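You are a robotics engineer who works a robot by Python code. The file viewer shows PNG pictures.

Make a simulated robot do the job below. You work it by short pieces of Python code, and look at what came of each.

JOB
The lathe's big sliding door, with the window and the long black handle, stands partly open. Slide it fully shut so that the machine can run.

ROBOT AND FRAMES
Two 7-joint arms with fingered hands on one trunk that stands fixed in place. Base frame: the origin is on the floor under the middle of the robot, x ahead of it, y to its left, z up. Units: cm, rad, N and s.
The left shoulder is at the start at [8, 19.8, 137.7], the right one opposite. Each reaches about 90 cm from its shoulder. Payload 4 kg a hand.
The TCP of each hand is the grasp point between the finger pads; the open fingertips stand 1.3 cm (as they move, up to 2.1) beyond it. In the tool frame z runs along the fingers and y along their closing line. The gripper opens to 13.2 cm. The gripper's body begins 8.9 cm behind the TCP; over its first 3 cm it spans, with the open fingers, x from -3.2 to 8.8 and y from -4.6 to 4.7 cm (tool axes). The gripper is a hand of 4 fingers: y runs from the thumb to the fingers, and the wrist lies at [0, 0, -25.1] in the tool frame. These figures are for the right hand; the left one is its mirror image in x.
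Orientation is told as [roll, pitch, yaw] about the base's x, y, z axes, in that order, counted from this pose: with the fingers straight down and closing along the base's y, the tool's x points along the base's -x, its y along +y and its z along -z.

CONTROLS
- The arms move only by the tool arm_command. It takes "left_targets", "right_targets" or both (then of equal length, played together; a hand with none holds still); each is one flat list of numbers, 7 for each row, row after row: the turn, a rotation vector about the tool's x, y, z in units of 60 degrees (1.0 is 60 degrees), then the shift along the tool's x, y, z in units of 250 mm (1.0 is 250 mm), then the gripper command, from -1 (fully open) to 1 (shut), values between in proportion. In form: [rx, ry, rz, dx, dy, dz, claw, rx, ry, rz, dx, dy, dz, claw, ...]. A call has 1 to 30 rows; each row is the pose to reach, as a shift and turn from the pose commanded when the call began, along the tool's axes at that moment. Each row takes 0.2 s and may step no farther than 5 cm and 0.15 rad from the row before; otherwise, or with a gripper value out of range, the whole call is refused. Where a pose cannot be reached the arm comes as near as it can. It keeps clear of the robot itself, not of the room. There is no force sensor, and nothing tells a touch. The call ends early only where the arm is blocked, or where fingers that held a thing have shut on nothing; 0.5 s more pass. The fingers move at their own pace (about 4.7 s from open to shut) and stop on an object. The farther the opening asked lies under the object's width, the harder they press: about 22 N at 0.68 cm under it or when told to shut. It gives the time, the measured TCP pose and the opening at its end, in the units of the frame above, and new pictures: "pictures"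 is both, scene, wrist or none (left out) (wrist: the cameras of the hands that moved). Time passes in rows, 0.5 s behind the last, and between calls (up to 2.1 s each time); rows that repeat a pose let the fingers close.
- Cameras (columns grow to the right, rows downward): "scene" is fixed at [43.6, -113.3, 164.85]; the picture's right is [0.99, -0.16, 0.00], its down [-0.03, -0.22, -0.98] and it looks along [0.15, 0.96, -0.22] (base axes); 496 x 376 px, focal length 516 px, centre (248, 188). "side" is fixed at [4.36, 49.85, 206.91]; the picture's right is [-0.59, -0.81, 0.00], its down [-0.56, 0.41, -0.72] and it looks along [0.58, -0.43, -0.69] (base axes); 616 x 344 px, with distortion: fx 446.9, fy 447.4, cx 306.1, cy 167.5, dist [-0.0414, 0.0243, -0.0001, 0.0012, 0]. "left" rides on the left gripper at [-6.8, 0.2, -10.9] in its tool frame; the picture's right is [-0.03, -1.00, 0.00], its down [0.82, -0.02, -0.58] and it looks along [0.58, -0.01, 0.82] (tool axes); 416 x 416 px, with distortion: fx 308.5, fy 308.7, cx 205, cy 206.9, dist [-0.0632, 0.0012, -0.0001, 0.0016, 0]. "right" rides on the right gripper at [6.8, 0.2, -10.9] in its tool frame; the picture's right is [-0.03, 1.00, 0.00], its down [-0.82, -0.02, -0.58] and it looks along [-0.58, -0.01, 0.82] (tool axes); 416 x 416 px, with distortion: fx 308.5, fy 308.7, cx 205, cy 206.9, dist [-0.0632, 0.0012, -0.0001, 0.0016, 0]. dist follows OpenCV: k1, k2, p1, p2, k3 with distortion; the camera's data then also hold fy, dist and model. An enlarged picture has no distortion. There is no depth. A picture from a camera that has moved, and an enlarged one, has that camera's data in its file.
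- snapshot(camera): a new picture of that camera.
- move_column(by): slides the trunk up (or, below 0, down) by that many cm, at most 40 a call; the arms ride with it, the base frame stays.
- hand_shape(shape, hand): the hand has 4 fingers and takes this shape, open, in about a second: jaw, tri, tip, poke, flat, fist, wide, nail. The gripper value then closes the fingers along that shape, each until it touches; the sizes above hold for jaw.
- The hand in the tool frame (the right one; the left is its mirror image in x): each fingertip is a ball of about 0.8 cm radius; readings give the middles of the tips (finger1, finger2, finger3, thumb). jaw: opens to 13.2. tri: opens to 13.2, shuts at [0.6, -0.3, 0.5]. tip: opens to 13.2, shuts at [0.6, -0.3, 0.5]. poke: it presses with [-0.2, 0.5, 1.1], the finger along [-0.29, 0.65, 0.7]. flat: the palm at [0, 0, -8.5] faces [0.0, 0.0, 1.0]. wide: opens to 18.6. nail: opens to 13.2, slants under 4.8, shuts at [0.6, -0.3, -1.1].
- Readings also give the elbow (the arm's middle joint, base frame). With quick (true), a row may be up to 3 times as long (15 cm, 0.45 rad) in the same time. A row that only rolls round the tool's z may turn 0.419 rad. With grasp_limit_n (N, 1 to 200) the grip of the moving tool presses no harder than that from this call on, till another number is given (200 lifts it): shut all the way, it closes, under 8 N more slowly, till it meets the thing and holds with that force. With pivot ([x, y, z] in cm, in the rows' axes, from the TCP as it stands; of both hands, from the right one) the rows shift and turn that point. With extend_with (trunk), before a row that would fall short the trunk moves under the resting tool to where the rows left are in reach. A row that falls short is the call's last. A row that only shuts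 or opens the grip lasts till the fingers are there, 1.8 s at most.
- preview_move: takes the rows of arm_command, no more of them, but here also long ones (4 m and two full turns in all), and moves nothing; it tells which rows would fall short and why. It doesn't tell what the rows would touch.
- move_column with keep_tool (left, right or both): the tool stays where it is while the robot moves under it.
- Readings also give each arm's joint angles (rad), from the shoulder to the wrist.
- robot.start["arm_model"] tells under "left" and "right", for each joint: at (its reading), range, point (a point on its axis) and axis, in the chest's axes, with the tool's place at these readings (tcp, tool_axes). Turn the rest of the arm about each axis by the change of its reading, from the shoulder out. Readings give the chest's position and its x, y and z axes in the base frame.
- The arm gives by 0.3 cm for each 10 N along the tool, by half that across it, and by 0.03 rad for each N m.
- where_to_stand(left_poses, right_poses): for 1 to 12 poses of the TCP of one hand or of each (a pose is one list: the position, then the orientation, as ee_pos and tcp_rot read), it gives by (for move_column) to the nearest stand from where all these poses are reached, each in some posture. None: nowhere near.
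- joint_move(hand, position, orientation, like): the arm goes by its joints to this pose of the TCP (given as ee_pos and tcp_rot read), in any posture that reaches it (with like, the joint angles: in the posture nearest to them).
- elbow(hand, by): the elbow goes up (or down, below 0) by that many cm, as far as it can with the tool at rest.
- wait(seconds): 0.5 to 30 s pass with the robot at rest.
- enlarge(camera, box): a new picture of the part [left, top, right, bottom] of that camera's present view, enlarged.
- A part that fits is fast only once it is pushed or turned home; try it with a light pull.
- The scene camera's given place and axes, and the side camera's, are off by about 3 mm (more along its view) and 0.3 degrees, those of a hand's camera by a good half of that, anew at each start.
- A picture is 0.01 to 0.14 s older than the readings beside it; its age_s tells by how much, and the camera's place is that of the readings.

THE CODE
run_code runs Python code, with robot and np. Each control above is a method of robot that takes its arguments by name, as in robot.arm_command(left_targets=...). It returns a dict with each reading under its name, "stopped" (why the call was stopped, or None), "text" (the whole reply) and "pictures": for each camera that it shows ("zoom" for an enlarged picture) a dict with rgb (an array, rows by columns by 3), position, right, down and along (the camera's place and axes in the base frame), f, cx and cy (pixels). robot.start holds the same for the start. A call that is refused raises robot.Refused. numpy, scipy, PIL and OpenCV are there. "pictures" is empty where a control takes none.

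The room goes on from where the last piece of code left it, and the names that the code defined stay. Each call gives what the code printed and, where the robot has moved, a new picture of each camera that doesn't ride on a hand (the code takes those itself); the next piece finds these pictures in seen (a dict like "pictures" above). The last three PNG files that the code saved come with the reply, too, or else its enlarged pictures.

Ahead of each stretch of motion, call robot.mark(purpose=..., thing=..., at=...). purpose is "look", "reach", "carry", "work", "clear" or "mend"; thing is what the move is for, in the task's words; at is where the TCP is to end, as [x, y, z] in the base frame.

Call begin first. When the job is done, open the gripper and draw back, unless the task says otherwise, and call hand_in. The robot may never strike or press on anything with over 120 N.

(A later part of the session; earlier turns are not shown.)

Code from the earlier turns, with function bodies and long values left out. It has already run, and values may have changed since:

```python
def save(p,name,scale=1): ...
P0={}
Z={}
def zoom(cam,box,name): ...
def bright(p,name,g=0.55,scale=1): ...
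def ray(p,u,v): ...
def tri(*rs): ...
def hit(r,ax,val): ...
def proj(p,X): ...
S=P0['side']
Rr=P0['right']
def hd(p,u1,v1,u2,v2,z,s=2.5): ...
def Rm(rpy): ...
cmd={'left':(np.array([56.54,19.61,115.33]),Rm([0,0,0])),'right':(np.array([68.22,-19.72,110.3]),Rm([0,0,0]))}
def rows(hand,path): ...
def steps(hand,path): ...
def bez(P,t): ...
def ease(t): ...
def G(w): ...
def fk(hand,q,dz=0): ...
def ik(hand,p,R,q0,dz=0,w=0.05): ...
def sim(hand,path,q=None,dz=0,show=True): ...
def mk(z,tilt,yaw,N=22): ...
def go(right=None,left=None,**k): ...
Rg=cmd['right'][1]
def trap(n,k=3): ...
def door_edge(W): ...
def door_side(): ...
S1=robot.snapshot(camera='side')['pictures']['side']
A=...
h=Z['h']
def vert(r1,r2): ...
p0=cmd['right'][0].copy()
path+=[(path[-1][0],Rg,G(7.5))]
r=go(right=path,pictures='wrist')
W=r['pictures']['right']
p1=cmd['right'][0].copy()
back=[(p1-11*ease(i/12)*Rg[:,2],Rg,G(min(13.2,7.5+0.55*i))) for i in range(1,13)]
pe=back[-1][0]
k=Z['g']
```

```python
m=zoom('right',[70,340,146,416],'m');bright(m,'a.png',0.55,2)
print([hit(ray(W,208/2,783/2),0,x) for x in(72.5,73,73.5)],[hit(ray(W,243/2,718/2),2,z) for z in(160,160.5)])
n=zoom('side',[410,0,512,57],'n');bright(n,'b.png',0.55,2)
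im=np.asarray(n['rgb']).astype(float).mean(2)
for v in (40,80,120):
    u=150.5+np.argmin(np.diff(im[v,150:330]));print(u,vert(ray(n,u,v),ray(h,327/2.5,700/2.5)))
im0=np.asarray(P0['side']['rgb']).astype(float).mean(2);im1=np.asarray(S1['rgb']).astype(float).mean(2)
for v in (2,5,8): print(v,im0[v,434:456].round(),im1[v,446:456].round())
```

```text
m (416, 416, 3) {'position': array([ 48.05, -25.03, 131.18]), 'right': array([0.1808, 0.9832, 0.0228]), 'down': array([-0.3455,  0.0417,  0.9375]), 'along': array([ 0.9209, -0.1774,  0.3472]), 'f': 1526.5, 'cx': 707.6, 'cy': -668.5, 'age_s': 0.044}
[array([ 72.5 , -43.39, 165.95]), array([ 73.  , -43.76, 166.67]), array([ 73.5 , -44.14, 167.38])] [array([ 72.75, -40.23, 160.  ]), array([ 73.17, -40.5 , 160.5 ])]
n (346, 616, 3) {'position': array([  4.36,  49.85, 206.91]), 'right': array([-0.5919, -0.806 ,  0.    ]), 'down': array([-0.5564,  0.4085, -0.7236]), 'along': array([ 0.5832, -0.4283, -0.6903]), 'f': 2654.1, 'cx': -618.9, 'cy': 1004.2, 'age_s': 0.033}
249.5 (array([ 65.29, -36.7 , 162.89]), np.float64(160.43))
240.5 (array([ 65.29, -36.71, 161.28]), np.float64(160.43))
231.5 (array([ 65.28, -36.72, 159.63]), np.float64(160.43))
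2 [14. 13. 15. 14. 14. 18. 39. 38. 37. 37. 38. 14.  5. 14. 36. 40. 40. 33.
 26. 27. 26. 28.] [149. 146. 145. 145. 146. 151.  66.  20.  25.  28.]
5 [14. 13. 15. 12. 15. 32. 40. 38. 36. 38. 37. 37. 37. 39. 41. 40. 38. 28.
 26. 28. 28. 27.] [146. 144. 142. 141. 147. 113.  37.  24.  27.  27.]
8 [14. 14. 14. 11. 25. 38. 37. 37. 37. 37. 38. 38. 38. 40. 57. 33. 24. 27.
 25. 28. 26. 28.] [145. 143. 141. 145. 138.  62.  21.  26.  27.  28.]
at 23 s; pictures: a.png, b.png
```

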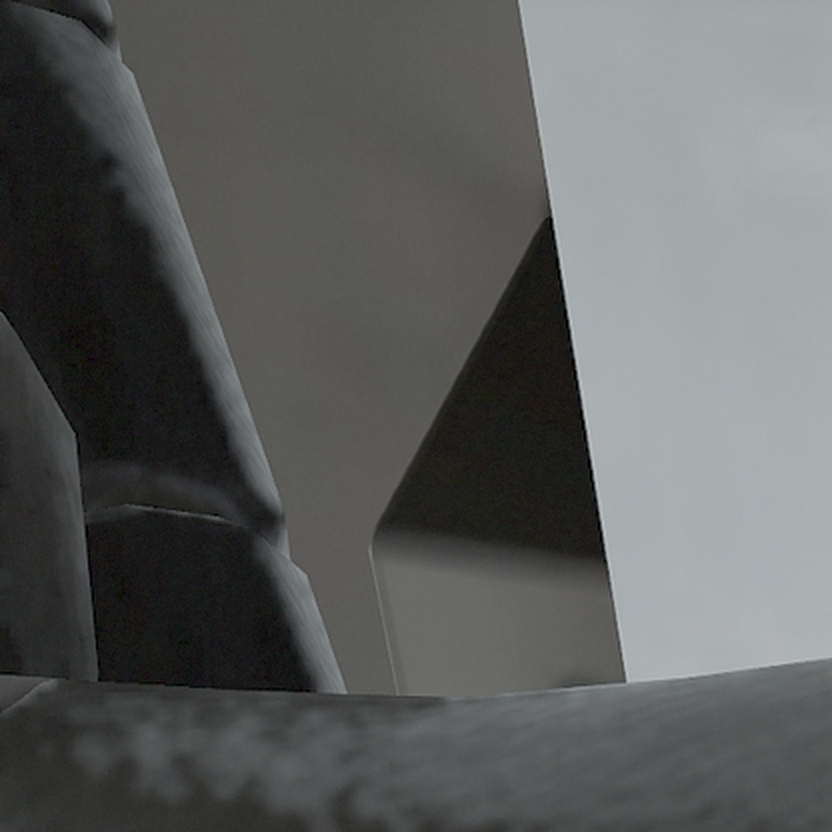

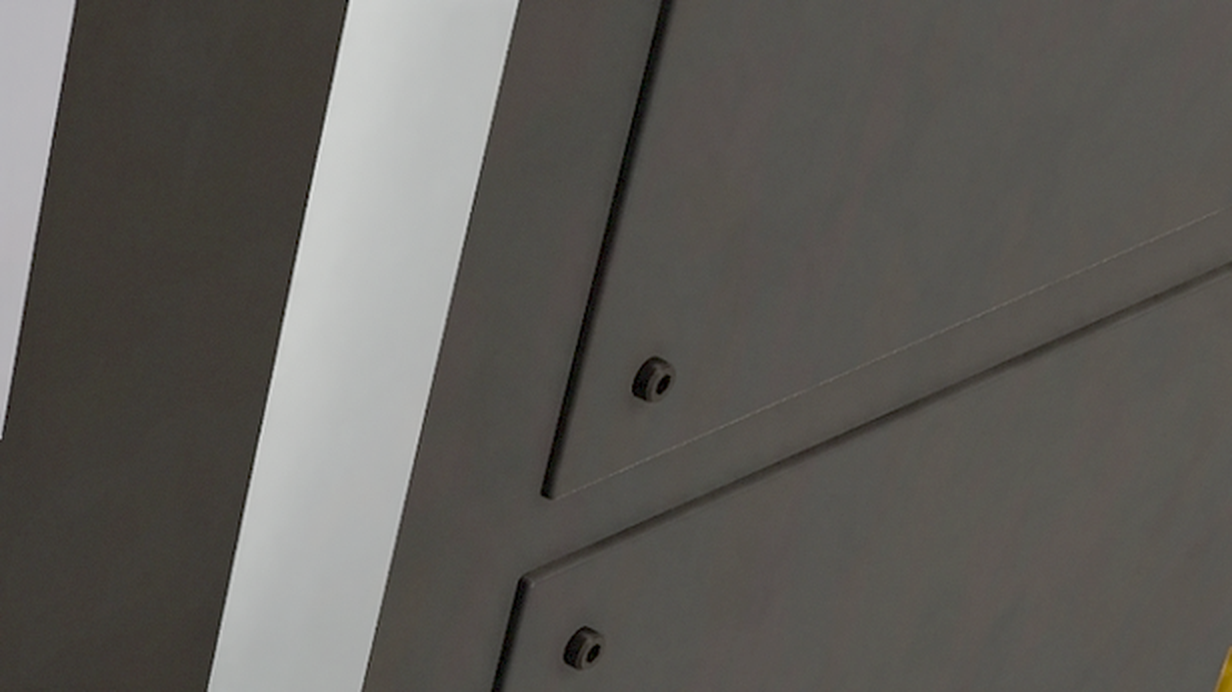

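```python
robot.mark(purpose='clear',thing="the sliding door's long black handle",at=back[-1][0].round(1).tolist())
r=go(right=back,pictures='wrist')
print(door_side());bright(r['pictures']['right'],'a.png',0.55,2)
```

```text
clock: 25.6
left_ee_pos: [50.69, 36.79, 112.68]
left_tcp_rot: [-0.002, -0.001, 0.381]
left_gripper_width: 13.19
left_shape: jaw
left_fingertips: [[-1.82, 7.44, 0.49], [1.83, 7.35, 0.49], [1.85, -7.37, 0.49], [-1.79, -7.35, 0.43]]
left_joint angles: [0.386, 0.052, 1.682, 0.307, 1.93, 2.773, -2.787]
left_elbow: [23.51, 25.89, 127.38]
right_ee_pos: [49.69, -25.28, 137.71]
right_tcp_rot: [-0.007, -1.309, -0.168]
right_gripper_width: 13.21
right_shape: jaw
right_fingertips: [[1.78, 7.36, 0.5], [-1.76, 7.42, 0.5], [-1.84, -7.37, 0.67], [1.78, -7.45, 0.46]]
right_joint angles: [0.08, -0.044, 0.967, 2.244, 2.162, 2.363, 0.684]
right_elbow: [22.85, -21.22, 113.6]
right joints allow a turn about the tool's z of: [2.618, -4.014]
trunk travel left (down, up): [-78.6, 5.4]
chest position: [0.24, 0.15, 137.59]
chest axes: [[1.0, 0.0, -0.002], [0.0, 1.0, -0.0004], [0.002, 0.0004, 1.0]]
(np.float64(46.3), np.float64(43.22))
at 26 s; pictures: scene, side, a.png
```

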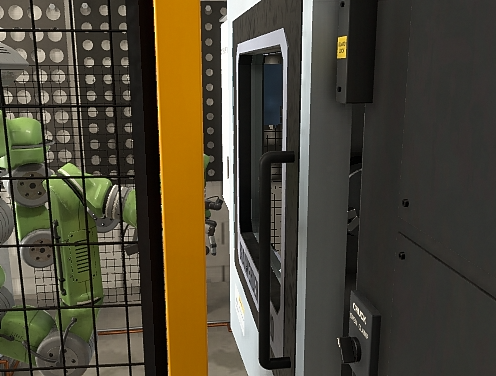

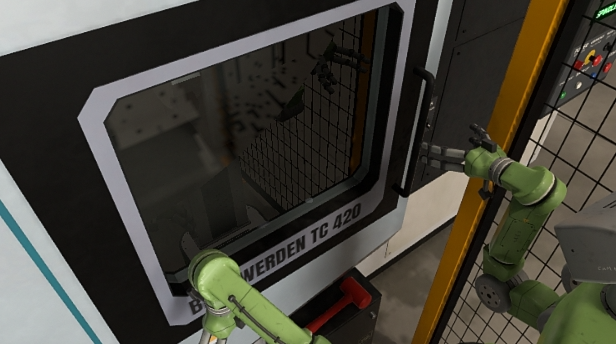

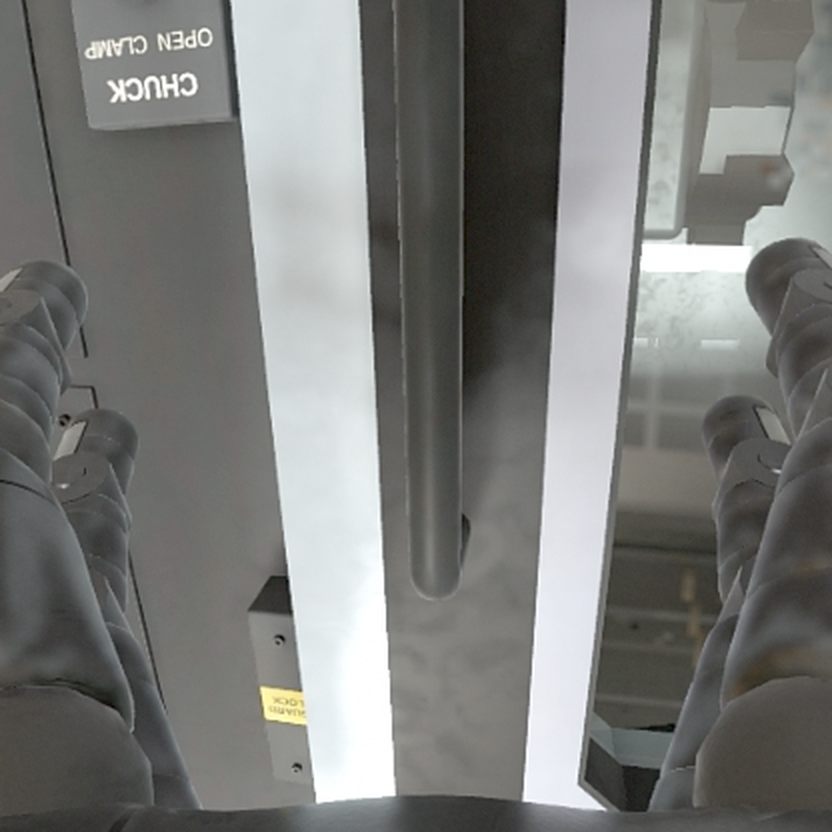

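Request:
hand_in()

```text
Handed in.
```

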